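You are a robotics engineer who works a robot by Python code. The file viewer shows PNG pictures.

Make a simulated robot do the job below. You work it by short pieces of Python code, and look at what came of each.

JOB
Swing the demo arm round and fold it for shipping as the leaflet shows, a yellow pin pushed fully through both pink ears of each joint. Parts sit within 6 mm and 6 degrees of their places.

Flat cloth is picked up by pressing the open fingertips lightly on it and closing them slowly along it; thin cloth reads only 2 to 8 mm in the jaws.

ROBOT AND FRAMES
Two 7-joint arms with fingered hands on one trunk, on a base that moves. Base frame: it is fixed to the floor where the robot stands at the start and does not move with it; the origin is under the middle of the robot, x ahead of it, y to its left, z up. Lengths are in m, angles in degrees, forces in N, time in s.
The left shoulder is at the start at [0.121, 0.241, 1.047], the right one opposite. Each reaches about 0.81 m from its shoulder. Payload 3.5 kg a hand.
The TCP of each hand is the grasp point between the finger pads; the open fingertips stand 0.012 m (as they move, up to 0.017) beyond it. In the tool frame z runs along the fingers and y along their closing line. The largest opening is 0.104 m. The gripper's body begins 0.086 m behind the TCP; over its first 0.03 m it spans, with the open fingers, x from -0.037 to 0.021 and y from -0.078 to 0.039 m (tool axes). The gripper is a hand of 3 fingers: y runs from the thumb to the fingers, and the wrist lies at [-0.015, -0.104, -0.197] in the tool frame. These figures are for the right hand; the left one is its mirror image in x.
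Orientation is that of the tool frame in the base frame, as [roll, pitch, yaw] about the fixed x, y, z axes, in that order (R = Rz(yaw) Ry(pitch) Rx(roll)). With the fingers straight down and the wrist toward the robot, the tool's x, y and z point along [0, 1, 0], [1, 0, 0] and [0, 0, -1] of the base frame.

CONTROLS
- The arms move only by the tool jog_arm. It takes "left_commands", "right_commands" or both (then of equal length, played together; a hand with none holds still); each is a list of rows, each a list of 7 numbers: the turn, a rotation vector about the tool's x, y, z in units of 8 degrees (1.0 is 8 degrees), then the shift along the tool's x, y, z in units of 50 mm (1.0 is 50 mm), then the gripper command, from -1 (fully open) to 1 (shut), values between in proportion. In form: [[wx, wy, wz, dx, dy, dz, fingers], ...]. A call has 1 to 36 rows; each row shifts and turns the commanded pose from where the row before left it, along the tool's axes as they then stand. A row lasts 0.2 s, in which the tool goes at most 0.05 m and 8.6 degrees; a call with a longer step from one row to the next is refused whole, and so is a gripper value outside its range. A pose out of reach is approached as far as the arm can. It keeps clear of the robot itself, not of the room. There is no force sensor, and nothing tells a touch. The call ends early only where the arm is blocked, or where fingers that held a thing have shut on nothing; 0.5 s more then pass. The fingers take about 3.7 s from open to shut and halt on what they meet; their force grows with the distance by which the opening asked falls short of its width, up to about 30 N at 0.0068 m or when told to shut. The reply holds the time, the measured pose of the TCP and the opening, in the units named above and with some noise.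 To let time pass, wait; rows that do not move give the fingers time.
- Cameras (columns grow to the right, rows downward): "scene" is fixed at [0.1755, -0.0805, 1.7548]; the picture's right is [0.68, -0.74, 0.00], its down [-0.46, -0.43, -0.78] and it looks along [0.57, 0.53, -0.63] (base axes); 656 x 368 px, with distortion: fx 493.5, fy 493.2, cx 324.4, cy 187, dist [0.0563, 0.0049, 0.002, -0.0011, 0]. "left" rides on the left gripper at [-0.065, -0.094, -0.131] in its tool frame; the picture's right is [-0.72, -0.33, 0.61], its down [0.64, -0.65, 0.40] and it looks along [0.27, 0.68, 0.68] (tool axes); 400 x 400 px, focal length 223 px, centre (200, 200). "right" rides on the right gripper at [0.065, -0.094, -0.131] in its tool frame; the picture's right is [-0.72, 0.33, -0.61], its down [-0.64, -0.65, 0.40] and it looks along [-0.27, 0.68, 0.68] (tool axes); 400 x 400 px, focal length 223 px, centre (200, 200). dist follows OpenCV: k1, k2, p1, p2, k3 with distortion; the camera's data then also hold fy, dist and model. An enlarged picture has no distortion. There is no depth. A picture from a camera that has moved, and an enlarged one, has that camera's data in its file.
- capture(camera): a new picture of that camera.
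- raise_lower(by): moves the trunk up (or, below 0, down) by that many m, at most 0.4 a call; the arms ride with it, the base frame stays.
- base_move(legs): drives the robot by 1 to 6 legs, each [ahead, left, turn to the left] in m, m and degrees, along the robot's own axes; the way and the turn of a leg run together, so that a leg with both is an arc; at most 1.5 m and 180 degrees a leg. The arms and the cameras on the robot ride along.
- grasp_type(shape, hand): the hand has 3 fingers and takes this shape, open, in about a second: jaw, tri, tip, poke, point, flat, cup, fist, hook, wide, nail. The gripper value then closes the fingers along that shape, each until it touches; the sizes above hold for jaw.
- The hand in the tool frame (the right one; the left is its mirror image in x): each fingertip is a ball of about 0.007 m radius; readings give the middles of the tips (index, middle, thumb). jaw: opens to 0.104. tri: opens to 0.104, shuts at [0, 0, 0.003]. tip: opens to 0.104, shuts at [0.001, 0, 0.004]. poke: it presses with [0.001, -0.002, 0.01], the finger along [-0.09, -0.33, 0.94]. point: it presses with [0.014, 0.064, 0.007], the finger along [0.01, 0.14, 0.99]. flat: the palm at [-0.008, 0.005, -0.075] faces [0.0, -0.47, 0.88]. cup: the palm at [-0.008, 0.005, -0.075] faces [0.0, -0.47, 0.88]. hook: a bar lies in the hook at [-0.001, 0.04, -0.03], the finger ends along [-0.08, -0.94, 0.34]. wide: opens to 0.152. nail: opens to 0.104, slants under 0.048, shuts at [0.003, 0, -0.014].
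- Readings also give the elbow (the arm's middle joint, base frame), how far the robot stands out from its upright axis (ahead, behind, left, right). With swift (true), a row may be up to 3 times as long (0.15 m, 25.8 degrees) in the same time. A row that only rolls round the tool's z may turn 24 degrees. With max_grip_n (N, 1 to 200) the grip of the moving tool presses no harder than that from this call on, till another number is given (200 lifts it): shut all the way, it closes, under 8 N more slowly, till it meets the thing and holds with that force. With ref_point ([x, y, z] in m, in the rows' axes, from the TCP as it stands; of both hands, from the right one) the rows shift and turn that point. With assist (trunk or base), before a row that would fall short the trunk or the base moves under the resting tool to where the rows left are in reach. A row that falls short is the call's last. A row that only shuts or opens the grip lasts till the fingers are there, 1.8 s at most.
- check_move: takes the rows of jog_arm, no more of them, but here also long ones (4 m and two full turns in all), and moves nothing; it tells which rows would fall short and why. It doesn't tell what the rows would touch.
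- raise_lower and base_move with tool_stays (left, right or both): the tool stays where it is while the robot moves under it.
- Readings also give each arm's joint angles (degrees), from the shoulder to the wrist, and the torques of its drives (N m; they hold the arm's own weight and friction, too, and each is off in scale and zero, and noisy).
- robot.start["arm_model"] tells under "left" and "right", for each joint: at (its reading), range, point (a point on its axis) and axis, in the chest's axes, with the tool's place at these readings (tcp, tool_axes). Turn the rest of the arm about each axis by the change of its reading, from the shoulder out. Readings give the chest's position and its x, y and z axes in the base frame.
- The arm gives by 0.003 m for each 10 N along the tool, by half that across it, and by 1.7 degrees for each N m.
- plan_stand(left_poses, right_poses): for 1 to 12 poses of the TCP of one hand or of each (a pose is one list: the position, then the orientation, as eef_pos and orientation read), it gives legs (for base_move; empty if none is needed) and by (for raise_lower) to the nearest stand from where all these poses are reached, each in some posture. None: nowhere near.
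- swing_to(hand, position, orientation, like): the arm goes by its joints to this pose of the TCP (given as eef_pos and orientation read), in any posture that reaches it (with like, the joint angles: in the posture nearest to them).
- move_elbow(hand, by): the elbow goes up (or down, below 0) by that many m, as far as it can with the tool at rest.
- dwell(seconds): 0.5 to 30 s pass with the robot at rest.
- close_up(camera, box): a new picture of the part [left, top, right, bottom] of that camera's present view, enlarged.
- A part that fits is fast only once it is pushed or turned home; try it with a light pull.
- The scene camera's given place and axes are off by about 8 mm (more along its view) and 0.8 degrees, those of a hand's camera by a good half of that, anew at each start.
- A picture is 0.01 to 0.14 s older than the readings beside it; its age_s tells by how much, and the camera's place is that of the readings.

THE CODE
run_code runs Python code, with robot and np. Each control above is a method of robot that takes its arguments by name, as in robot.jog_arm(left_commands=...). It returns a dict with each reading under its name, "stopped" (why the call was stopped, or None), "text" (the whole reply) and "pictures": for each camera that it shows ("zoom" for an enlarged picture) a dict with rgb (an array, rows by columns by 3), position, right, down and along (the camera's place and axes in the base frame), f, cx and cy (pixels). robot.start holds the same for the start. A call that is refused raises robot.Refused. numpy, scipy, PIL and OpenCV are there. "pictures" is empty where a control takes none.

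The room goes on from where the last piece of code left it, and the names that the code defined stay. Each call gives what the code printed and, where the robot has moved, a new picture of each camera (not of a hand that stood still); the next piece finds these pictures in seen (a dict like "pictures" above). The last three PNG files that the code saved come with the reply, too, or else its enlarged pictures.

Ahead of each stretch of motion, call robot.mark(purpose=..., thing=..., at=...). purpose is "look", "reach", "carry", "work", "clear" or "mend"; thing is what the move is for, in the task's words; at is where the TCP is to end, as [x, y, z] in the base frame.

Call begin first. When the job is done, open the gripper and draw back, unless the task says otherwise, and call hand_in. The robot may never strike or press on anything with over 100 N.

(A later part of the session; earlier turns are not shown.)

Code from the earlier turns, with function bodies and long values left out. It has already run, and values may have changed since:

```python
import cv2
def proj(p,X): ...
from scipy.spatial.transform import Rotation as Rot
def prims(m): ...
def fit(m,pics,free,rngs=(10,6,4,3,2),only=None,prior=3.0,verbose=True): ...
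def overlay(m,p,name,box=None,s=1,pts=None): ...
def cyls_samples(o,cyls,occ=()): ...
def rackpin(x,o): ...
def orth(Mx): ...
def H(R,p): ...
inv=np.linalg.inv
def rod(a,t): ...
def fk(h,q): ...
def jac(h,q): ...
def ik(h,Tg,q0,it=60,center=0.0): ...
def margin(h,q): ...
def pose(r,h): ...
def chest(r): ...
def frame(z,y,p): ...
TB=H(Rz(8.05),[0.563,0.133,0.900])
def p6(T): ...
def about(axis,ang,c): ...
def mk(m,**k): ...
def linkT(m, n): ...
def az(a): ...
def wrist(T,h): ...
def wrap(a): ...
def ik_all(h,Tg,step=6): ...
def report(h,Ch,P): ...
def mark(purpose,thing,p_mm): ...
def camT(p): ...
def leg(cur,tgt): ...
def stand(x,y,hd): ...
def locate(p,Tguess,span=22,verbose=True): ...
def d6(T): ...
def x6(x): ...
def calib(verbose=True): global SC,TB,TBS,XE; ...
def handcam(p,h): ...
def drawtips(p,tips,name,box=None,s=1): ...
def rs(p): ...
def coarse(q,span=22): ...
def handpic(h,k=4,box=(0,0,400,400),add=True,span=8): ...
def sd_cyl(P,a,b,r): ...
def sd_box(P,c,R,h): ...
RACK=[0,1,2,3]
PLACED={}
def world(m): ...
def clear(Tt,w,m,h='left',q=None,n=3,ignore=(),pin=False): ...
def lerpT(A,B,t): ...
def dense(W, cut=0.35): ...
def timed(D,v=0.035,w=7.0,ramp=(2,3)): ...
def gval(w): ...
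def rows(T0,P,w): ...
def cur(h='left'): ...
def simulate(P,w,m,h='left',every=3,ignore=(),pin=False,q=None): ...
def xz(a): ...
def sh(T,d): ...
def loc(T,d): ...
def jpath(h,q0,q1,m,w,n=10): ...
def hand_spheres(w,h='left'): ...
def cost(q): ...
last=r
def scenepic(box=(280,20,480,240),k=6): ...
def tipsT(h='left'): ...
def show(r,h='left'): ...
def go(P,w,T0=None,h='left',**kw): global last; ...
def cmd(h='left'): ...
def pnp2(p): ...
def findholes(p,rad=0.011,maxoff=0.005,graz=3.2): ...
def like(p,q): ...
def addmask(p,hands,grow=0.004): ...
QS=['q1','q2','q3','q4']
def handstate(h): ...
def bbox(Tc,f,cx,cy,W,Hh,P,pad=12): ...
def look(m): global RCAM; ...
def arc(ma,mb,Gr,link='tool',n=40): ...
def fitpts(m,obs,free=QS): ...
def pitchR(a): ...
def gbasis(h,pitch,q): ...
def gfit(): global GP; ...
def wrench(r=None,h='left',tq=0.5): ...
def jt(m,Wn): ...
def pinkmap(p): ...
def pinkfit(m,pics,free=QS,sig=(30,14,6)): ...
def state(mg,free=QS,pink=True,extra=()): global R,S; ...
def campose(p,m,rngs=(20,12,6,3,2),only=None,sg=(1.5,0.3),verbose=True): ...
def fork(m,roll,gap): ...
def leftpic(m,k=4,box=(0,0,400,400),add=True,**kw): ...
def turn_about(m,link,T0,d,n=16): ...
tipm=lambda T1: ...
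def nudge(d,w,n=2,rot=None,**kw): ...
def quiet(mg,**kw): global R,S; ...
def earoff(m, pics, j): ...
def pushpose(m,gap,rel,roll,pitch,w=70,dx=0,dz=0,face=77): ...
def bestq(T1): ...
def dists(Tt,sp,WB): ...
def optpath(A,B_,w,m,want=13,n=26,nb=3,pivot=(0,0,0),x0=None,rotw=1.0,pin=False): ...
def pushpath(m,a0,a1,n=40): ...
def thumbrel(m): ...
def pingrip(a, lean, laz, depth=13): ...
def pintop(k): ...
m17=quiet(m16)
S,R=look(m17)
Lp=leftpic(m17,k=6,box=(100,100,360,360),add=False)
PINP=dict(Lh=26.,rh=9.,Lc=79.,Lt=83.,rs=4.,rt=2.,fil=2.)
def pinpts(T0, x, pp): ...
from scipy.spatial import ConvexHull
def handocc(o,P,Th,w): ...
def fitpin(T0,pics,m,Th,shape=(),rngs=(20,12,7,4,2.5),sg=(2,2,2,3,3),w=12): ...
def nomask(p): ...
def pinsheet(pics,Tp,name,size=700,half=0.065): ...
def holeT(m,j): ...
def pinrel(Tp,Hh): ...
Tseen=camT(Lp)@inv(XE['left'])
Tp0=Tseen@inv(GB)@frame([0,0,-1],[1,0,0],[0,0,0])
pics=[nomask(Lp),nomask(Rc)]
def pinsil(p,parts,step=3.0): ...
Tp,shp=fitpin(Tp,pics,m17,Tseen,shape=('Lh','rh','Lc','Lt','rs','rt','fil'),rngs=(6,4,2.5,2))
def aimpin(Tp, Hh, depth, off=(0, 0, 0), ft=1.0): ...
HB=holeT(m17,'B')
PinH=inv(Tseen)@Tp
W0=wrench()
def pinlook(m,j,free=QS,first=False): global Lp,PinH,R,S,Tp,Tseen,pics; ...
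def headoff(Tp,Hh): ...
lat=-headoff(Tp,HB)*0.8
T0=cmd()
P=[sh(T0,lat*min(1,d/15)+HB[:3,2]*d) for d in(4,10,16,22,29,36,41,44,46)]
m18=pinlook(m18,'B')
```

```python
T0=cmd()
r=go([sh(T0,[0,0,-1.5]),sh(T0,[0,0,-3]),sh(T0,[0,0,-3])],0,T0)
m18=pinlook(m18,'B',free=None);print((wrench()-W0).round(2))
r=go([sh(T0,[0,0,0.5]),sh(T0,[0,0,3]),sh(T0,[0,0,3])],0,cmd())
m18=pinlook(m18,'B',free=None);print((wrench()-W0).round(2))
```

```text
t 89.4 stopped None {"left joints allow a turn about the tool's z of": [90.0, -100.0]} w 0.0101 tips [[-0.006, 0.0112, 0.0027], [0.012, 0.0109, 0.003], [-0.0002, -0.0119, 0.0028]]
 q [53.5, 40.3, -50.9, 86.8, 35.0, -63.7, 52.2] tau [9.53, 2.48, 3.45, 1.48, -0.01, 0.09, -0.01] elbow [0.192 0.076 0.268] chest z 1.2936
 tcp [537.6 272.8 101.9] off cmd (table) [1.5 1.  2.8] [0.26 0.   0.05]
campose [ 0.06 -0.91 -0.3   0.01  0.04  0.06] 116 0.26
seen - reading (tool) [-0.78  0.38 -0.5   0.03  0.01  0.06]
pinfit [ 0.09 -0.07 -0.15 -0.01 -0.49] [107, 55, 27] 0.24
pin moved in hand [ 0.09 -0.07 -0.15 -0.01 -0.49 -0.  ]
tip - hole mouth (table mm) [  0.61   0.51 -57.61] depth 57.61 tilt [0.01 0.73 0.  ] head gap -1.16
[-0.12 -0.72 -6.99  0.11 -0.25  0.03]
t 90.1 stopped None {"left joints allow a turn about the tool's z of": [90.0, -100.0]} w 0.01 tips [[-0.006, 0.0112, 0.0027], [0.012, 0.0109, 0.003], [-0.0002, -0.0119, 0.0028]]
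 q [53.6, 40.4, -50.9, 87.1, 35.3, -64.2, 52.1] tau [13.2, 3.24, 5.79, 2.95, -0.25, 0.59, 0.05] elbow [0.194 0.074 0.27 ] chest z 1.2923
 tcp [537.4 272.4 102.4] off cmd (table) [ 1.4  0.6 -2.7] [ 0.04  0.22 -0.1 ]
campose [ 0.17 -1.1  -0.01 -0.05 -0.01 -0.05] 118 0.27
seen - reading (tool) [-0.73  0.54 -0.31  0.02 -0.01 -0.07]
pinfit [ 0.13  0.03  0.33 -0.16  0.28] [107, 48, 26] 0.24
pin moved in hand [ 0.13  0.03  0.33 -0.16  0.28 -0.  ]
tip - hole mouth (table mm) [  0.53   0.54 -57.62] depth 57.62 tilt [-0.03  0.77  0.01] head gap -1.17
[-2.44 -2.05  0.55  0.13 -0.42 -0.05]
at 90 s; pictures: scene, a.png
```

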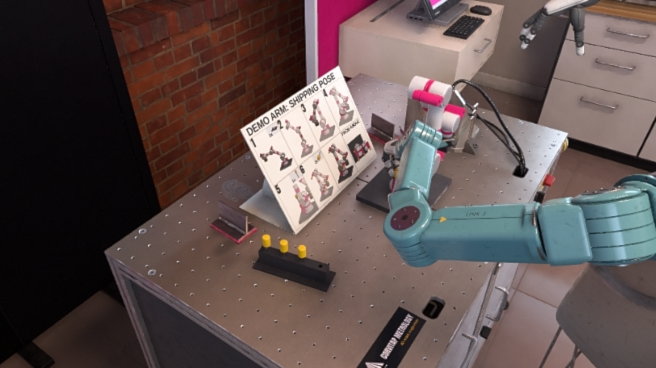

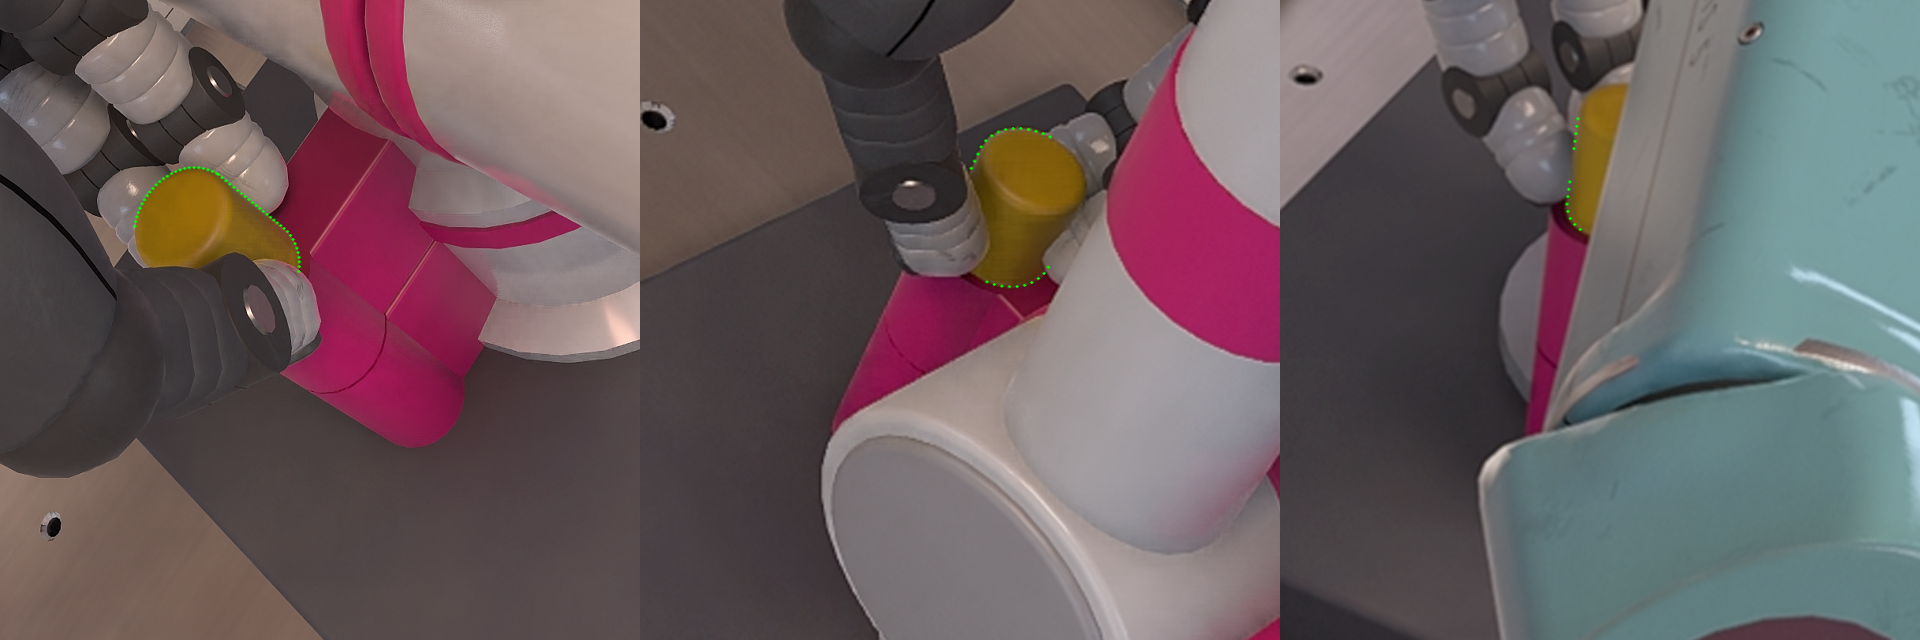

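```python
PLACED['pinB']=(Tp[:3,3].copy(),(Tp@[0,0,0.0254,1])[:3],0.009)
Tneutral=T0
Ch=inv(TB)@chest(last)
PinN=frame([0.03,-0.04,1],[0,1,0],[0,0,0]);PinN[:3,3]=np.array([2.5,0.7,3.5])/1000-PinN[:3,2]*0.0125   # wanted pin pose in the tool
def pickpose(k,a): return frame([0,0,-1],az(a),pintop(k))@inv(PinN)
def inspose(m,j,roll,depth):
    Hh=holeT(m,j);return frame(Hh[:3,2],xz(roll),Hh[:3,3]*1000+Hh[:3,2]*(depth-PINP['Lt']))@inv(PinN)
for a in (40,50,60): print(a,clear(pickpose(1,a),32,m18,n=2))
for j in 'ESW':
    for roll in (0,-30,-60):
        print(j,roll,clear(inspose(m18,j,roll,57),30,m18,n=3))
        report('left',Ch,{'pre':inspose(m18,j,roll,-14),'in':inspose(m18,j,roll,57)})
report('left',Ch,{'p1':pickpose(1,48),'p2':pickpose(2,48),'p3':pickpose(3,70)})
```

```text
40 [(7.4, 'pin1', 'index2'), (14.2, 'pin2', 'middle2')]
50 [(7.4, 'pin1', 'index2'), (8.9, 'pin2', 'middle2')]
60 [(4.0, 'pin2', 'middle2'), (7.4, 'pin1', 'index2')]
E 0 [(3.2, 'hE0', 'middletip'), (6.1, 'weE0', 'middletip'), (9.8, 'eE0', 'thumbtip')]
pre      | [ 10 -13 -23 140 -25 -61 -86] m4 el[ 0.31 -0.19  0.12] z[0.12 0.57] | [ 10 -13 -23 140 155  61  94] m4 el[ 0.31 -0.19  0.12] z[0.12 0.28]
in       | [ 19  -8 -11 132 -12 -59 -88] m12 el[ 0.32 -0.13  0.13] z[0.13 0.54] | none
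E -30 [(3.0, 'hE0', 'middletip'), (5.5, 'weE0', 'middletip'), (9.8, 'eE0', 'thumbtip')]
pre      | [  25  -14  -26  137  -30  -93 -106] m7 el[ 0.36 -0.14  0.15] z[0.15 0.64] | [ 25 -14 -26 137 150  93  74] m7 el[ 0.36 -0.14  0.15] z[0.15 0.64]
in       | [  32   -7  -15  129  -17  -88 -105] m15 el[ 0.35 -0.09  0.16] z[0.16 0.59] | [ 29 -17 -10 129 159  85  64] m5 el[ 0.38 -0.13  0.16] z[0.16 0.59]
E -60 [(3.1, 'hE0', 'middletip'), (5.9, 'weE0', 'middletip'), (9.8, 'eE0', 'thumbtip')]
pre      | [ 122   23 -112  126   56  -93  -23] m18 el[0.3  0.07 0.54] z[0.44 0.66] | [ 117   25 -106  126 -127   98  154] m17 el[0.29 0.08 0.51] z[0.44 0.62]
in       | [ 114   33 -107  119   47  -89  -38] m25 el[0.26 0.1  0.5 ] z[0.19 0.63] | [ 114   33 -107  119 -133   89  142] m25 el[0.26 0.1  0.5 ] z[0.19 0.63]
S 0 [(2.3, 'hS1', 'thumbtip'), (4.8, 'weS1', 'thumbtip'), (9.8, 'eS1', 'thumbtip')]
pre      | [ 40  19 -78  97 -50 -71   3] m42 el[ 0.26 -0.    0.18] z[0.11 0.36] | [  6  -6 -30  97 110  30 154] m17 el[ 0.27 -0.19  0.11] z[0.11 0.30]
in       | [ 54  24 -88  90 -41 -68  15] m47 el[0.27 0.05 0.23] z[0.12 0.37] | [ 14  -3 -24  90 119  25 152] m20 el[ 0.29 -0.14  0.12] z[0.12 0.33]
S -30 [(2.3, 'hS1', 'thumbtip'), (4.9, 'weS1', 'thumbtip'), (9.8, 'eS1', 'thumbtip')]
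pre      | [ 38  14 -66 100 -29 -76 -40] m37 el[ 0.28 -0.02  0.17] z[0.12 0.42] | [ 20   1 -43 100 139  63 119] m24 el[ 0.29 -0.12  0.13] z[0.12 0.42]
in       | [ 51  21 -75  93 -19 -70 -30] m44 el[0.28 0.04 0.22] z[0.13 0.41] | [ 21  -2 -29  93 145  51 109] m19 el[ 0.3  -0.11  0.13] z[0.13 0.20]
S -60 [(4.2, 'hS1', 'thumbtip'), (9.2, 'weS1', 'thumbtip'), (9.8, 'eS1', 'thumbtip')]
pre      | [  89    4 -119   93   31  -87  -19] m27 el[0.4  0.05 0.37] z[0.14 0.45] | [ 27  -6 -43  93 144  84  93] m17 el[ 0.34 -0.11  0.15] z[0.14 0.40]
in       | [  84   12 -112   86   24  -79  -31] m35 el[0.36 0.07 0.35] z[0.15 0.44] | [ 31  -5 -34  86 149  75  87] m15 el[ 0.35 -0.09  0.16] z[0.15 0.42]
W 0 [(2.3, 'hW1', 'thumbtip'), (4.8, 'weW1', 'thumbtip'), (9.8, 'eW1', 'thumbtip')]
pre      | [ 64   5 -88  83 -29 -76   5] m28 el[0.38 0.02 0.26] z[0.16 0.44] | [ 33  -9 -46  83 124  51 155] m14 el[ 0.37 -0.1   0.16] z[0.16 0.29]
in       | [ 68   8 -88  75 -27 -66   9] m31 el[0.37 0.04 0.28] z[0.17 0.43] | [ 37  -8 -38  75 127  41 154] m15 el[ 0.37 -0.08  0.18] z[0.17 0.31]
W -30 [(5.5, 'hW1', 'thumbtip'), (6.7, 'weW1', 'thumbtip'), (9.8, 'eW1', 'thumbtip')]
pre      | [ 74   1 -90  81   0 -82 -23] m24 el[0.4  0.02 0.31] z[0.18 0.48] | [ 46  -8 -53  81 150  73 126] m14 el[ 0.39 -0.06  0.2 ] z[0.18 0.48]
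in       | [ 77   5 -90  74   3 -70 -23] m28 el[0.39 0.04 0.32] z[0.20 0.46] | [ 46  -9 -41  74 150  62 118] m14 el[ 0.4  -0.06  0.21] z[0.20 0.46]
W -60 [(9.8, 'eW1', 'thumbtip'), (11.3, 'weW1', 'thumbtip'), (15.4, 'hW1', 'thumbtip')]
pre      | [ 80  -8 -90  67  20 -89 -50] m15 el[ 0.44 -0.    0.34] z[0.24 0.46] | [  89   -9 -104   67 -145   84  140] m14 el[0.45 0.   0.38] z[0.24 0.46]
in       | [ 82  -5 -91  58  24 -78 -54] m18 el[0.43 0.01 0.35] z[0.25 0.45] | [  91   -6 -106   58 -143   73  134] m17 el[0.44 0.01 0.39] z[0.25 0.45]
p1       | [  1  68   4  79  84 -50 -22] m65 el[ 0.  -0.   0.3] z[0.18 0.47] | [ 89  15 113  79 130  81  69] m34 el[0.3  0.1  0.37] z[0.18 0.47]
p2       | [ 22  64  -8  62  85 -55 -34] m60 el[0.04 0.03 0.29] z[0.22 0.44] | [  86   78 -112   62  -45   31  134] m35 el[0.04 0.06 0.39] z[0.22 0.44]
p3       | [ 30  51   6  57  51 -59 -13] m55 el[0.09 0.04 0.26] z[0.23 0.43] | [ 85  21 111  57 129  59 100] m35 el[0.27 0.1  0.36] z[0.23 0.43]
at 90 s; pictures: none, as the robot has not moved
```

```python
import inspect
print(p6(cmd()), p6(cur('left')), p6(Tneutral))
print(RACK, PLACED)
print(m18)
print(np.round(PinN,4)); print(np.round(PinH,4))
print({k:v for k,v in last.items() if k not in ('pictures','text')})
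```

```text
[0.5360347143911073, 0.27182257941822907, 0.10511840939283157, 176.714780832516, 8.81661815377254, 153.7076339994057] [0.5374014435645447, 0.27241226595863277, 0.10242904564754496, 176.77943769722276, 8.599018110193837, 153.61967154225385] [0.5360347143911073, 0.27182257941822907, 0.10211840939283157, 176.714780832516, 8.81661815377254, 153.7076339994057]
[1, 2, 3] {'pinB': (array([0.5366, 0.2742, 0.1152]), array([0.5366, 0.2745, 0.0898]), 0.009)}
{'bx': np.float64(596.0374034230684), 'by': np.float64(274.73996095175846), 'bz': np.float64(-0.06017897285630436), 'zs': 125, 'L1': 200, 'L2': 170, 'q1': np.float64(179.99778753775567), 'q2': np.float64(89.60287112493894), 'q3': np.float64(140.02531743188078), 'q4': np.float64(39.67558414759959), 'rS': 32, 'rE': 28, 'rW': 24, 'rU': 19, 'rF': 16, 'ySf': -33.333333333333336, 'yEf': -12.5, 'yWf': -9.375, 'yA': 30, 'yB': 31, 'yb': 75, 'yU': 53, 'yF': 10, 'ys': 12, 'eS': 47, 'eE': 47, 'eW': 47, 'eB': 60, 're': 11.5, 'rh': 4.18, 'aS0': 180, 'aS1': 90, 'aE0': -80, 'aE1': 140, 'aW0': -65, 'aW1': -105, 'aB0': 180, 'aB1': 0, 'zB0': 60, 'zB1': 91, 'rb': 35, 'bw': np.float64(22.781888488683677), 'bd': np.float64(17.74295881601114), 'b0': np.float64(40.644864871448874), 'b1': np.float64(83.87388101640732), 'rn': 16, 'yT': 53}
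[[ 0.9996  0.0012  0.03    0.0021]
 [ 0.      0.9992 -0.04    0.0012]
 [-0.03    0.0399  0.9988 -0.009 ]
 [ 0.      0.      0.      1.    ]]
[[ 0.4357 -0.8864  0.1561  0.0003]
 [ 0.8996  0.4346 -0.0432  0.0014]
 [-0.0296  0.1592  0.9868 -0.0124]
 [ 0.      0.      0.      1.    ]]
{'stopped': None, 'time_s': 90.1, 'left_eef_pos': [1.0682, 0.4753, 0.9826], 'left_orientation': [176.8, 8.6, 161.8], 'left_gripper_width': 0.01, 'left_shape': 'jaw', 'left_fingertips': [[-0.006, 0.0112, 0.0027], [0.012, 0.0109, 0.003], [-0.0002, -0.0119, 0.0028]], 'left_joint angles': [53.6, 40.4, -50.9, 87.1, 35.3, -64.2, 52.1], 'left_joint torques': [13.2, 3.24, 5.79, 2.95, -0.25, 0.59, 0.05], 'left_elbow': [0.7565, 0.2301, 1.1501], 'right_eef_pos': [1.3202, 0.2734, 1.3064], 'right_orientation': [-178.4, -0.1, -163.7], 'right_gripper_width': 0.1036, 'right_shape': 'jaw', 'right_fingertips': [[0.0057, 0.0581, 0.0027], [-0.011, 0.0591, 0.0039], [-0.0001, -0.0596, 0.0019]], 'right_joint angles': [104.7, 18.5, -63.3, 70.3, 84.9, -86.5, 7.9], 'right_joint torques': [14.39, -0.88, 5.86, 0.88, 0.02, 0.52, 0.0], 'right_elbow': [1.4382, -0.0445, 1.3604], "left joints allow a turn about the tool's z of": [90.0, -100.0], 'trunk travel left (down, up)': [-0.387, 0.367], 'robot x, y, heading': [1.0058, -0.1839, 61.1], 'stands out': [0.656, 0.24, 0.496, 0.389], 'chest position': [1.0155, -0.1606, 1.2923], 'chest axes': [[0.4809, 0.8741, -0.0682], [-0.8762, 0.482, -0.0001], [0.0328, 0.0598, 0.9977]]}
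at 90 s; pictures: none, as the robot has not moved
```

```python
Rp=handpic('right',k=2,span=2,add=False) if False else robot.capture(camera='right')['pictures']['right']
Sp=robot.capture(camera='scene')['pictures']['scene']
Lq=robot.capture(camera='left')['pictures']['left']
from PIL import Image
Image.fromarray(Sp['rgb']).resize((1312,736),Image.LANCZOS).save('s.png')
Image.fromarray(Rp['rgb']).resize((800,800),Image.LANCZOS).save('r.png')
Image.fromarray(Lq['rgb']).resize((800,800),Image.LANCZOS).save('l.png')
```

```text
at 90 s; pictures: s.png, r.png, l.png
```

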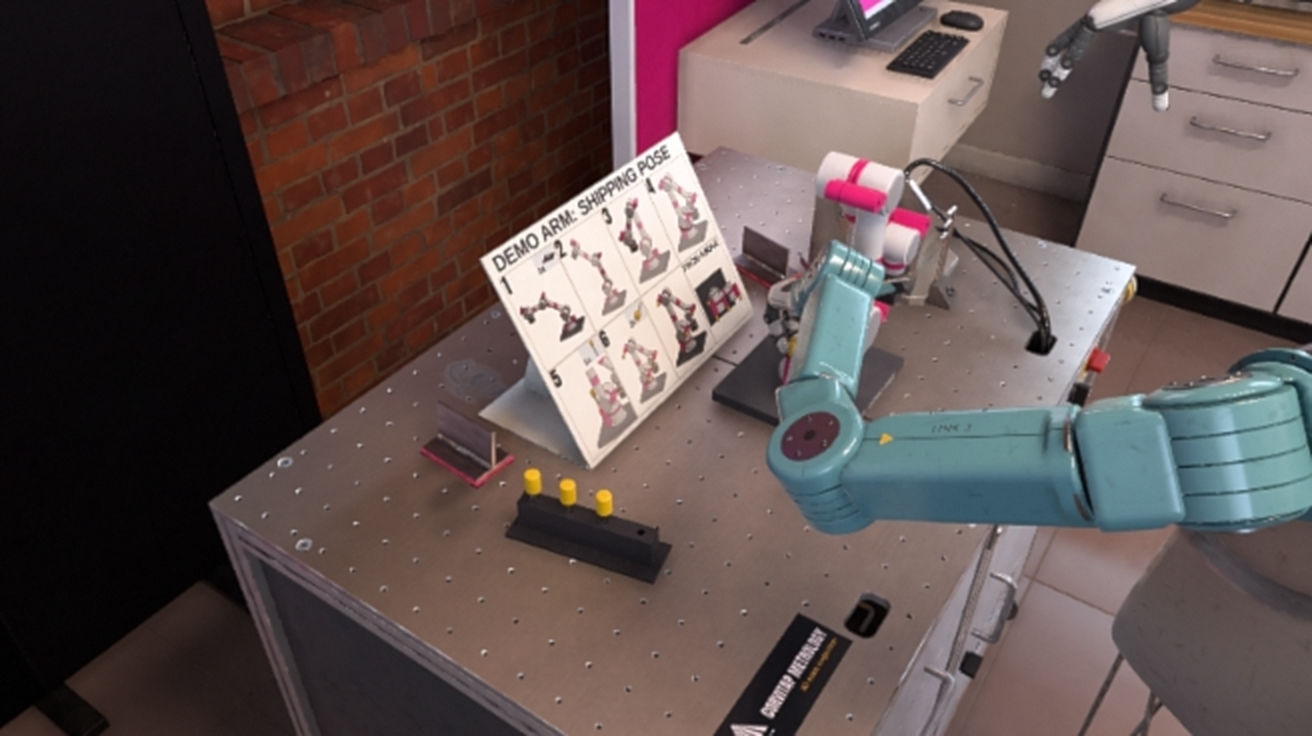

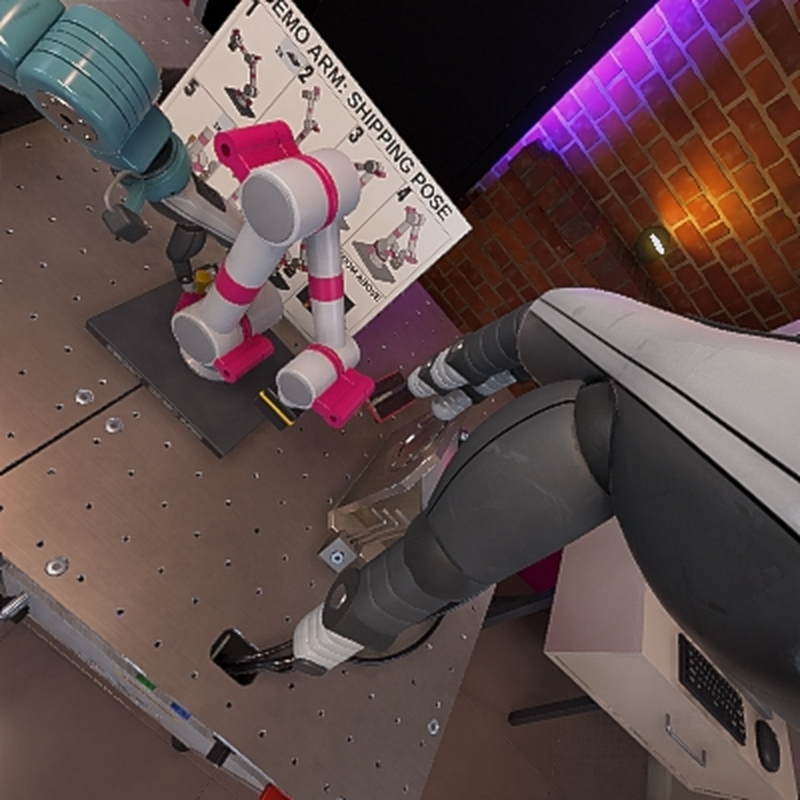

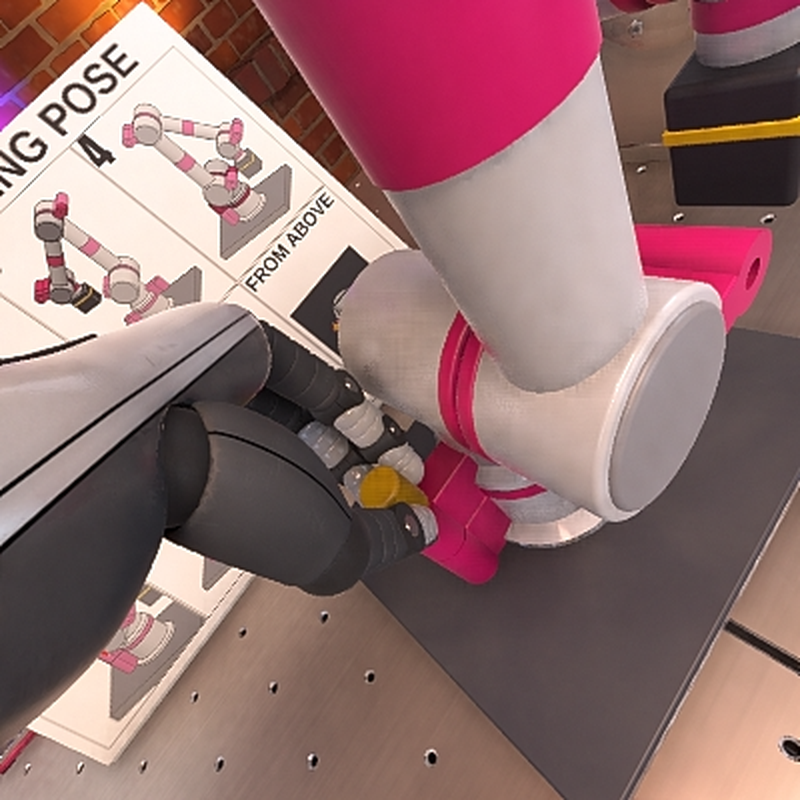

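```python
m=m18
Ch=inv(TB)@chest(last)
for w_ in (10,20,24,28,32): print(w_,clear(Tneutral,w_,m,n=4,q=np.array(last['left_joint angles'])))
print(p6(Tseen), d6(inv(cur())@Tseen))
PK=pickpose(1,45);print(np.round(p6(PK),4))
print(list(world(m)[0].keys()),list(world(m)[1].keys()))
A1=sh(Tneutral,[-3,0,24])
for d in ([0,0,10],[-2,0,10],[-3,0,20],[-6,0,24],[-15,0,30],[-40,-5,40],[-80,-10,50]): print(d,clear(sh(Tneutral,d),28,m,n=4))
```

```text
10 [(-4.1, 'pinB', 'indextip'), (-0.5, 'eB1', 'middletip'), (1.7, 'weB1', 'middletip'), (7.7, 'hS0', 'index2')]
20 [(0.1, 'pinB', 'indextip'), (1.7, 'eB1', 'middletip'), (2.4, 'weB1', 'indextip'), (6.5, 'hS0', 'index2')]
24 [(1.7, 'pinB', 'index2'), (2.9, 'weB1', 'indextip'), (3.1, 'eB1', 'middletip'), (6.1, 'hS0', 'index2')]
28 [(3.3, 'pinB', 'index2'), (3.8, 'weB1', 'indextip'), (4.5, 'eB1', 'middletip'), (5.6, 'hS0', 'index2')]
32 [(4.8, 'weB1', 'indextip'), (4.9, 'pinB', 'index2'), (5.1, 'hS0', 'index2'), (6.1, 'eB1', 'middletip')]
[0.5382335791097164, 0.2725806530462852, 0.10287171068849274, 176.80655419950236, 8.610170222287755, 153.69083975056134] [-0.73  0.54 -0.31  0.02 -0.01 -0.07]
[  0.1895   0.3286   0.0778 177.7094   1.717  134.9313]
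['hS0', 'hS1', 'hE0', 'hE1', 'hW0', 'hW1', 'eS0', 'eS1', 'eE0', 'eE1', 'eW0', 'eW1', 'tU', 'tF', 'tN', 'tB', 'xT', 'eB0', 'eB1', 'pin1', 'pin2', 'pin3', 'pinB'] ['box', 'weS0', 'weS1', 'weE0', 'weE1', 'weW0', 'weW1', 'weB0', 'weB1', 'table', 'plate', 'leaflet', 'rack', 'posit']
[0, 0, 10] [(3.5, 'pinB', 'indextip'), (6.0, 'hS0', 'index2'), (12.2, 'eB1', 'middletip'), (12.9, 'xT', 'indextip')]
[-2, 0, 10] [(2.2, 'pinB', 'indextip'), (8.0, 'hS0', 'index2'), (12.3, 'eB1', 'middletip'), (13.1, 'weB1', 'indextip')]
[-3, 0, 20] [(3.2, 'pinB', 'indextip'), (9.1, 'hS0', 'indextip'), (15.8, 'xT', 'indextip'), (21.4, 'eB1', 'middletip')]
[-6, 0, 24] [(4.5, 'pinB', 'indextip'), (12.1, 'hS0', 'indextip'), (18.7, 'xT', 'indextip'), (25.4, 'eB1', 'middletip')]
[-15, 0, 30] [(8.8, 'pinB', 'indextip'), (21.3, 'hS0', 'indextip'), (27.9, 'xT', 'indextip'), (32.4, 'eB1', 'middletip')]
[-40, -5, 40] [(24.0, 'pinB', 'indextip'), (44.7, 'eB1', 'indextip'), (47.5, 'hS0', 'indextip'), (48.5, 'weB1', 'indextip')]
[-80, -10, 50] [(59.8, 'pinB', 'indextip'), (73.1, 'eB1', 'indextip'), (81.2, 'weB1', 'indextip'), (85.9, 'eE0', 'camera')]
at 90 s; pictures: none, as the robot has not moved
```

```python
PK=pickpose(1,45);OFF=np.array([3,0.6,-3.6])
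PKc=sh(PK,OFF+[0,0,0])
W=[Tneutral,sh(Tneutral,[-1,0,42]),sh(lerpT(Tneutral,PKc,0.3),[0,-10,55]),sh(PKc,[0,0,70]),PKc]
D=dense(W,[(0.45,0.3),0.5,(0.3,0.55)])
P=timed(D,v=0.04,ramp=(3,4));print(len(P))
wl=np.r_[[30]*3,np.linspace(30,36,4),[36]*(len(P)-7)]
q=simulate(P,wl,m,every=1)
Pall=[Tneutral,Tneutral]+P;wall=np.r_[0,30,wl]
print(robot.check_move(left_commands=rows(cmd(),Pall,wall))['text'])
```

```text
15
0 [536. 272. 112.] [ 54  41 -51  89  36 -65  52] e0.0 el [0.19 0.08 0.27] [(4.2, 'pinB', 'indextip'), (5.9, 'hS0', 'index2')]
1 [535. 272. 130.] [ 56  42 -50  90  37 -68  52] e0.0 el [0.19 0.08 0.28] [(7.1, 'hS0', 'indextip'), (10.1, 'pinB', 'middletip')]
2 [512. 273. 145.] [ 56  46 -49  94  41 -68  50] e0.0 el [0.17 0.08 0.29] [(22.2, 'pinB', 'indextip'), (31.3, 'hS0', 'indextip')]
3 [475. 276. 147.] [ 53  53 -47  97  45 -66  46] e0.0 el [0.13 0.08 0.29] [(42.7, 'pinB', 'indextip'), (58.3, 'eB1', 'indextip')]
4 [438. 281. 148.] [ 50  59 -46  99  50 -62  42] e0.0 el [0.1  0.07 0.31] [(74.7, 'pinB', 'indextip'), (83.9, 'eB1', 'indextip')]
5 [401. 287. 148.] [ 48  65 -45 100  56 -58  36] e0.0 el [0.07 0.06 0.32] [(109.3, 'pinB', 'indextip'), (115.0, 'eB1', 'indextip')]
6 [364. 294. 147.] [ 45  71 -44 100  62 -53  30] e0.0 el [0.05 0.05 0.34] [(135.8, 'table', 'thumbtip'), (144.7, 'pinB', 'indextip')]
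7 [327. 301. 147.] [ 42  77 -43  98  70 -48  21] e0.0 el [0.03 0.04 0.35] [(128.4, 'pin1', 'thumbtip'), (128.9, 'rack', 'thumbtip')]
8 [290. 309. 146.] [ 40  82 -43  95  79 -44  11] e0.0 el [0.01 0.03 0.37] [(94.9, 'pin1', 'thumbtip'), (106.6, 'rack', 'thumbtip')]
9 [253. 317. 145.] [ 37  86 -43  91  90 -40  -2] e0.0 el [0.   0.02 0.39] [(66.1, 'pin1', 'thumbtip'), (90.2, 'pin2', 'middletip')]
10 [217. 324. 138.] [ 34  88 -44  86 102 -38 -16] e0.0 el [-0.01  0.02  0.4 ] [(43.6, 'pin1', 'thumbtip'), (58.8, 'pin2', 'middletip')]
11 [195. 329. 119.] [ 32  88 -45  81 109 -37 -26] e0.0 el [-0.01  0.02  0.39] [(24.6, 'pin1', 'thumbtip'), (31.1, 'pin2', 'middletip')]
12 [193. 329.  97.] [ 31  86 -46  79 111 -34 -29] e0.0 el [-0.    0.02  0.38] [(9.2, 'pin1', 'thumbtip'), (16.3, 'pin2', 'middletip')]
13 [193. 329.  82.] [ 30  84 -47  78 111 -33 -31] e0.0 el [0.   0.02 0.37] [(8.0, 'pin1', 'thumbtip'), (14.3, 'pin2', 'middle2')]
14 [193. 329.  74.] [ 30  84 -47  77 111 -33 -32] e0.0 el [0.   0.02 0.37] [(8.0, 'pin1', 'thumbtip'), (14.1, 'pin2', 'middle2')]
every row is in reach
left fingertips at the last pose, as now bent (base frame): [[0.731, 0.488, 0.951], [0.717, 0.498, 0.95], [0.713, 0.473, 0.95]]
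at 90 s; pictures: scene
```

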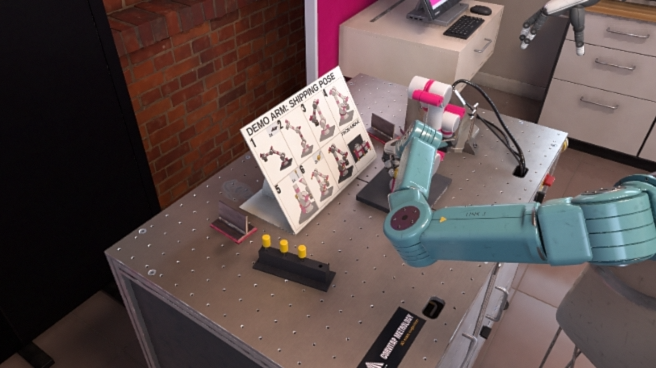

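```python
W=[Tneutral,sh(Tneutral,[-1,0,48]),sh(lerpT(Tneutral,PKc,0.3),[0,-10,60]),sh(PKc,[0,0,72]),PKc]
D=dense(W,[(0.42,0.3),0.5,(0.3,0.55)])
P=timed(D,v=0.04,ramp=(3,4))
wl=np.r_[[30]*3,np.linspace(30,36,4),[36]*(len(P)-7)]
mark('clear','yellow pin',P[2][:3,3]*1000)
r=go([Tneutral,Tneutral]+P[:3],[0,30,30,30,30],cmd())
if r['stopped'] is None:
    mark('reach','yellow pin',PK[:3,3]*1000)
    r=go(P[3:]+[P[-1]],np.r_[wl[3:],36],cmd())
Lp=handpic('left',k=4,span=4,add=False); Tseen=camT(Lp)@inv(XE['left'])
print('seen - wanted',((Tseen[:3,3]-PK[:3,3])*1000).round(2),d6(inv(PK)@Tseen))
```

```text
t 92.4 stopped None {"left joints allow a turn about the tool's z of": [100.0, -110.0]} w 0.0299 tips [[-0.0058, 0.0219, 0.0056], [0.0109, 0.0226, 0.0037], [-0.0004, -0.0229, 0.0024]]
 q [55.7, 44.5, -48.3, 93.2, 39.3, -69.4, 50.5] tau [13.13, 2.76, 5.8, 2.0, -0.24, 0.42, -0.02] elbow [0.177 0.081 0.283] chest z 1.2924
 tcp [521.2 271.5 148.8] off cmd (table) [ 4.3 -1.6 -0.9] [ 0.44 -0.08  0.08]
t 95.3 stopped None {"left joints allow a turn about the tool's z of": [50.0, 0.0]} w 0.0365 tips [[-0.0058, 0.026, 0.0035], [0.0115, 0.025, 0.0041], [0.0003, -0.0262, 0.0028]]
 q [28.3, 83.7, -46.1, 77.6, 111.2, -31.9, -31.1] tau [6.09, 11.05, 5.83, -0.19, 0.19, 0.53, 0.07] elbow [0.001 0.02  0.369] chest z 1.2935
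 tcp [193.4 326.9  72.7] off cmd (table) [ 0.8 -2.3 -1.5] [ 0.11 -0.07  0.19]
locate (6.50830602645874, 0.0, 0, 0) 27 0.17 [0.1725 0.2117 0.2029]
seen - wanted [ 4.68 -2.15 -4.68] [-4.69  1.61  4.89 -0.11  0.05 -0.26]
at 95 s; pictures: scene, left, 2310_zoom.png, 2311_zoom.png, 2312_zoom.png
```

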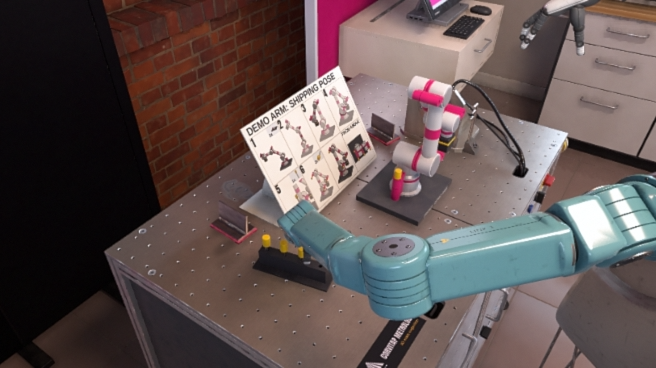

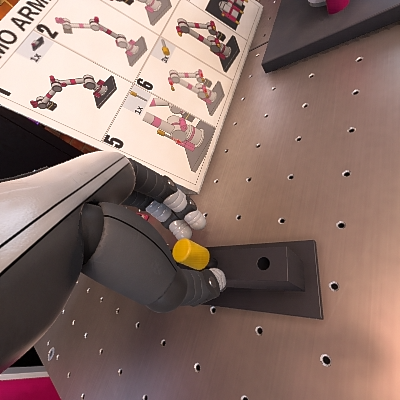

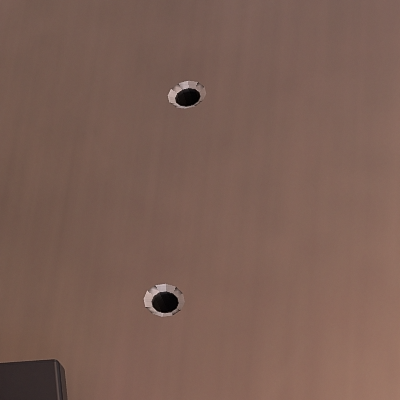

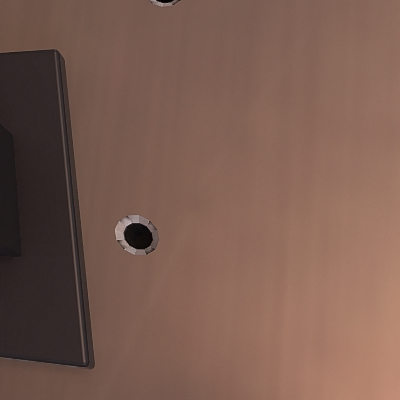

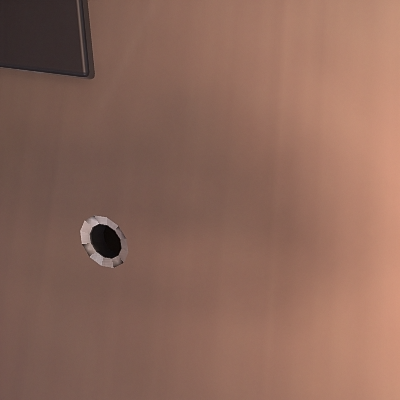

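```python
Tp0=frame([0,0,-1],az(45),pintop(1))
pinsheet([nomask(Lp)],Tp0,'a.png',size=640,half=0.04)
print((inv(Tseen)@Tp0).round(4))
```

```text
[[ 0.9996 -0.0033  0.0293  0.0068]
 [ 0.0045  0.9991 -0.0417 -0.0003]
 [-0.0292  0.0418  0.9987 -0.0139]
 [ 0.      0.      0.      1.    ]]
at 95 s; pictures: a.png
```

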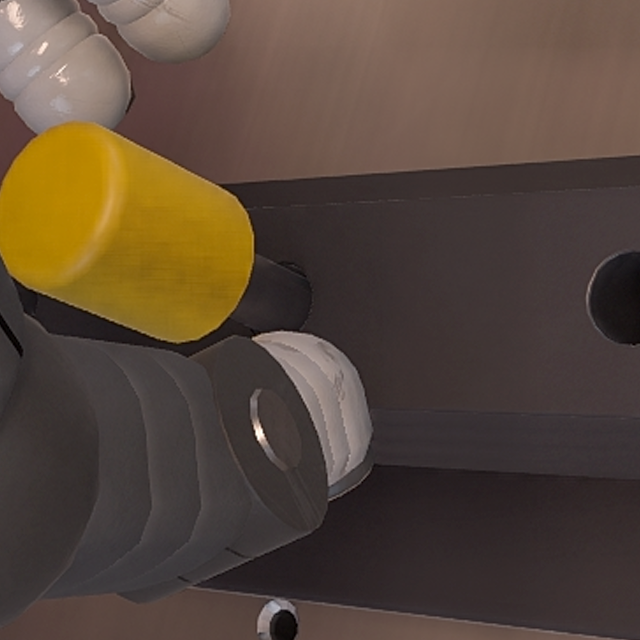

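```python
pp_=nomask(Lp)
Tf,_=fitpin(Tp0,[pp_],m,Tseen,rngs=(10,6,4,2.5),sg=(0.5,0.5,0.2,0.5,0.5),w=36)
print((Tf[:3,3]*1000).round(2),pintop(1),Tf[:3,2].round(3))
pinsheet([pp_],loc(Tf,[0,0,-35]),'a.png',size=640,half=0.03)
Ch=inv(TB)@chest(last)
report('left',Ch,{f'{j}{ro} {d}':inspose(m,j,ro,d) for j in 'ESW' for ro in (10,0,-15,-30,-45) for d in (-15,57.5)})
```

```text
pinfit [ 0.19  0.03 -1.13 -0.13 -0.11] [83] 0.2
[188.33 331.01  87.93] [188.4446 330.8586  86.8   ] [ 0.003  0.    -1.   ]
E10 -15  | [  6 -12 -22 139 -26 -50 -77] m5 el[ 0.3  -0.2   0.12] z[0.12 0.55] | [  6 -12 -22 139 154  50 103] m5 el[ 0.3  -0.2   0.12] z[0.12 0.37]
E10 57.5 | [ 16  -8 -10 131 -12 -48 -79] m13 el[ 0.3  -0.15  0.13] z[0.12 0.53] | [ 37  35 -43 131 155  66 158] m9 el[0.19 0.03 0.21] z[0.13 0.39]
E0 -15   | [ 10 -13 -23 140 -25 -61 -86] m4 el[ 0.31 -0.19  0.12] z[0.12 0.57] | [ 10 -13 -23 140 155  61  94] m4 el[ 0.31 -0.19  0.12] z[0.12 0.28]
E0 57.5  | [ 19  -8 -11 132 -12 -59 -88] m12 el[ 0.32 -0.13  0.13] z[0.13 0.54] | none
E-15 -15 | [ 16 -15 -23 140 -27 -77 -99] m4 el[ 0.34 -0.17  0.14] z[0.13 0.61] | [ 16 -15 -23 140 153  77  81] m4 el[ 0.34 -0.17  0.14] z[0.13 0.61]
E-15 57.5 | [ 25 -10 -11 131 -14 -74 -99] m13 el[ 0.34 -0.12  0.14] z[0.14 0.56] | none
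E-30 -15 | [  25  -14  -26  137  -30  -93 -106] m7 el[ 0.36 -0.14  0.15] z[0.15 0.64] | [ 25 -14 -26 137 150  93  74] m7 el[ 0.36 -0.14  0.15] z[0.15 0.64]
E-30 57.5 | [  32   -7  -15  129  -17  -88 -105] m15 el[ 0.35 -0.09  0.16] z[0.16 0.59] | [ 135   28 -138  129 -152   71 -167] m5 el[0.25 0.06 0.58] z[0.16 0.59]
E-45 -15 | [ 105   31  -98  132   37 -102  -21] m12 el[0.27 0.1  0.46] z[0.17 0.66] | [ 105   31  -98  132 -143  102  159] m12 el[0.27 0.1  0.46] z[0.17 0.66]
E-45 57.5 | [ 89  40 -82 124  27 -95 -41] m20 el[0.23 0.11 0.4 ] z[0.18 0.62] | [ 109   39 -104  124 -145   87  153] m19 el[0.23 0.11 0.47] z[0.18 0.54]
S10 -15  | [ 38  19 -78  94 -60 -70  16] m42 el[ 0.26 -0.01  0.17] z[0.11 0.34] | [  65   17 -112   94  141   91 -146] m23 el[0.32 0.05 0.26] z[0.15 0.32]
S10 57.5 | [ 52  24 -88  87 -51 -69  28] m46 el[0.27 0.04 0.22] z[0.12 0.34] | [  60   23 -101   87  136   75 -146] m26 el[0.29 0.06 0.25] z[0.13 0.33]
S0 -15   | [ 40  20 -78  97 -50 -71   3] m43 el[ 0.26 -0.    0.18] z[0.11 0.36] | [  6  -6 -30  97 110  30 154] m17 el[ 0.27 -0.19  0.11] z[0.11 0.30]
S0 57.5  | [ 54  25 -88  90 -42 -67  16] m48 el[0.27 0.05 0.23] z[0.12 0.36] | [ 14  -3 -24  90 119  25 152] m20 el[ 0.29 -0.14  0.12] z[0.12 0.33]
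S-15 -15 | [ 39  18 -72 100 -39 -72 -19] m41 el[ 0.27 -0.01  0.17] z[0.12 0.40] | [ 19   7 -47 100 132  55 142] m30 el[ 0.26 -0.1   0.13] z[0.12 0.20]
S-15 57.5 | [ 52  24 -81  93 -29 -66  -8] m47 el[0.27 0.04 0.22] z[0.12 0.40] | [ 20   4 -33  93 138  42 132] m26 el[ 0.28 -0.1   0.13] z[0.12 0.21]
S-30 -15 | [ 38  14 -66 101 -30 -76 -40] m37 el[ 0.28 -0.02  0.17] z[0.12 0.42] | [ 19   1 -43 101 139  63 119] m24 el[ 0.29 -0.12  0.13] z[0.12 0.42]
S-30 57.5 | [ 51  22 -75  93 -19 -70 -30] m45 el[0.28 0.04 0.22] z[0.13 0.41] | [ 21  -2 -29  93 146  51 109] m18 el[ 0.3  -0.11  0.13] z[0.13 0.20]
S-45 -15 | [ 37   9 -61  98 -25 -83 -59] m32 el[ 0.3  -0.04  0.17] z[0.13 0.44] | [ 23  -2 -44  98 144  74 105] m20 el[ 0.31 -0.11  0.13] z[0.13 0.44]
S-45 57.5 | [ 50  17 -68  91 -12 -76 -50] m39 el[0.3  0.02 0.21] z[0.14 0.44] | [ 25  -5 -30  91 147  63  95] m17 el[ 0.33 -0.11  0.14] z[0.14 0.44]
W10 -15  | [ 62   4 -89  81 -38 -76  16] m27 el[0.38 0.01 0.25] z[0.15 0.42] | [  69    4  -99   81  149   81 -157] m15 el[0.39 0.02 0.28] z[0.15 0.31]
W10 57.5 | [ 66   8 -88  73 -36 -66  22] m31 el[0.37 0.03 0.27] z[0.17 0.40] | [  69    8  -94   73  147   68 -154] m17 el[0.37 0.04 0.28] z[0.17 0.33]
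W0 -15   | [ 64   5 -88  83 -29 -77   5] m28 el[0.38 0.02 0.26] z[0.16 0.44] | [ 33  -9 -46  83 124  51 155] m14 el[ 0.37 -0.1   0.16] z[0.16 0.29]
W0 57.5  | [ 68   9 -88  75 -27 -66  10] m32 el[0.37 0.04 0.28] z[0.17 0.43] | [ 37  -7 -38  75 127  41 154] m16 el[ 0.37 -0.08  0.18] z[0.17 0.31]
W-15 -15 | [ 71   4 -92  84 -13 -80  -7] m27 el[0.39 0.03 0.29] z[0.17 0.46] | [ 45  -3 -59  84 144  68 146] m20 el[ 0.37 -0.05  0.2 ] z[0.17 0.46]
W-15 57.5 | [ 74   8 -92  76 -10 -68  -5] m31 el[0.38 0.05 0.31] z[0.18 0.45] | [ 45  -3 -46  76 145  54 139] m19 el[ 0.37 -0.04  0.2 ] z[0.18 0.45]
W-30 -15 | [ 74   1 -90  82  -1 -82 -22] m24 el[0.4  0.02 0.31] z[0.18 0.48] | [ 45  -8 -53  82 150  74 126] m14 el[ 0.39 -0.06  0.2 ] z[0.18 0.48]
W-30 57.5 | [ 77   6 -91  74   3 -70 -23] m29 el[0.39 0.04 0.32] z[0.20 0.46] | [ 46  -8 -41  74 150  61 118] m14 el[ 0.4  -0.06  0.21] z[0.20 0.46]
W-45 -15 | [ 75  -2 -88  76   9 -86 -38] m21 el[0.42 0.01 0.32] z[0.20 0.48] | [  93   -5 -111   76 -150   79  161] m11 el[0.44 0.02 0.4 ] z[0.20 0.43]
W-45 57.5 | [ 78   2 -89  68  13 -74 -40] m25 el[0.41 0.03 0.33] z[0.22 0.47] | [  94   -2 -114   68 -148   68  157] m15 el[0.42 0.03 0.4 ] z[0.22 0.45]
at 95 s; pictures: a.png
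```

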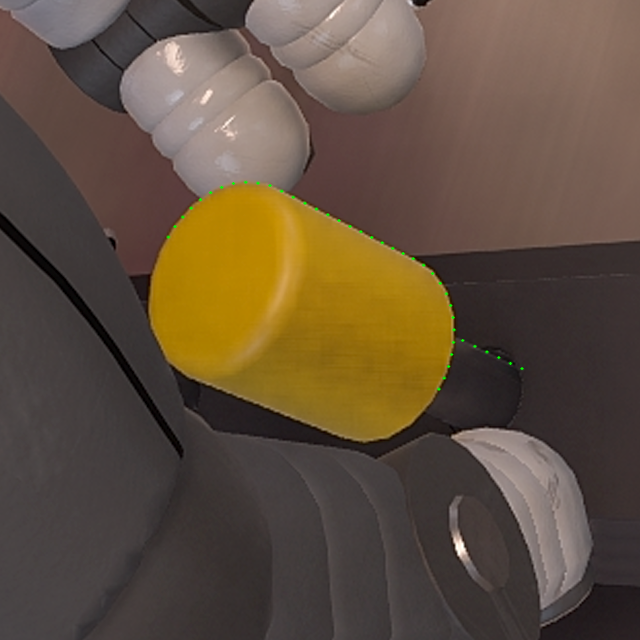

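```python
PK=sh(pickpose(1,45),[0,0,0.8])
mark('reach','yellow pin',PK[:3,3]*1000)
r=go([PK,PK],[32,0],Tseen,max_grip_n=20)
Lp=handpic('left',k=4,span=4,add=False); Tseen=camT(Lp)@inv(XE['left'])
print('seen - wanted',((Tseen[:3,3]-PK[:3,3])*1000).round(2),d6(inv(PK)@Tseen))
pp_=nomask(Lp)
Tf,_=fitpin(Tp0,[pp_],m,Tseen,rngs=(14,10,6,4,2.5),sg=(0.7,0.7,0.3,1,1),w=12)
print((Tf[:3,3]*1000).round(2),pintop(1),Tf[:3,2].round(3));print((inv(Tseen)@Tf).round(4))
pinsheet([pp_],loc(Tf,[0,0,-35]),'a.png',size=640,half=0.03);print(wrench().round(2))
```

```text
t 97.4 stopped None {"left joints allow a turn about the tool's z of": [50.0, 0.0]} w 0.01 tips [[-0.0075, 0.0097, 0.0034], [0.0112, 0.0107, 0.0036], [-0.0003, -0.0132, 0.0023]]
 q [28.6, 83.8, -45.3, 76.3, 112.8, -33.5, -33.3] tau [6.59, 11.27, 6.15, -0.24, 0.25, 0.44, 0.02] elbow [0.003 0.022 0.372] chest z 1.2935
 tcp [189.  330.3  78.1] off cmd (table) [-0.6  1.7 -0.5] [ 0.04 -0.   -0.21]
locate (6.431349277496338, 0.0, -2, 0) 30 0.18 [0.1671 0.2151 0.2082]
seen - wanted [ 0.21  1.1  -0.19] [ 0.64  0.92  0.21 -0.08  0.02  0.22]
pinfit [ 0.86  0.08 -2.1   0.45 -0.92] [85] 0.24
[187.89 331.52  88.9 ] [188.4446 330.8586  86.8   ] [ 0.006 -0.017 -1.   ]
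[[ 0.9999  0.0052  0.0133  0.0023]
 [-0.0046  0.9988 -0.0492  0.0004]
 [-0.0135  0.0492  0.9987 -0.0105]
 [ 0.      0.      0.      1.    ]]
[-1.22  2.62 -0.86 -0.42 -0.92 -0.7 ]
at 97 s; pictures: scene, left, a.png
```

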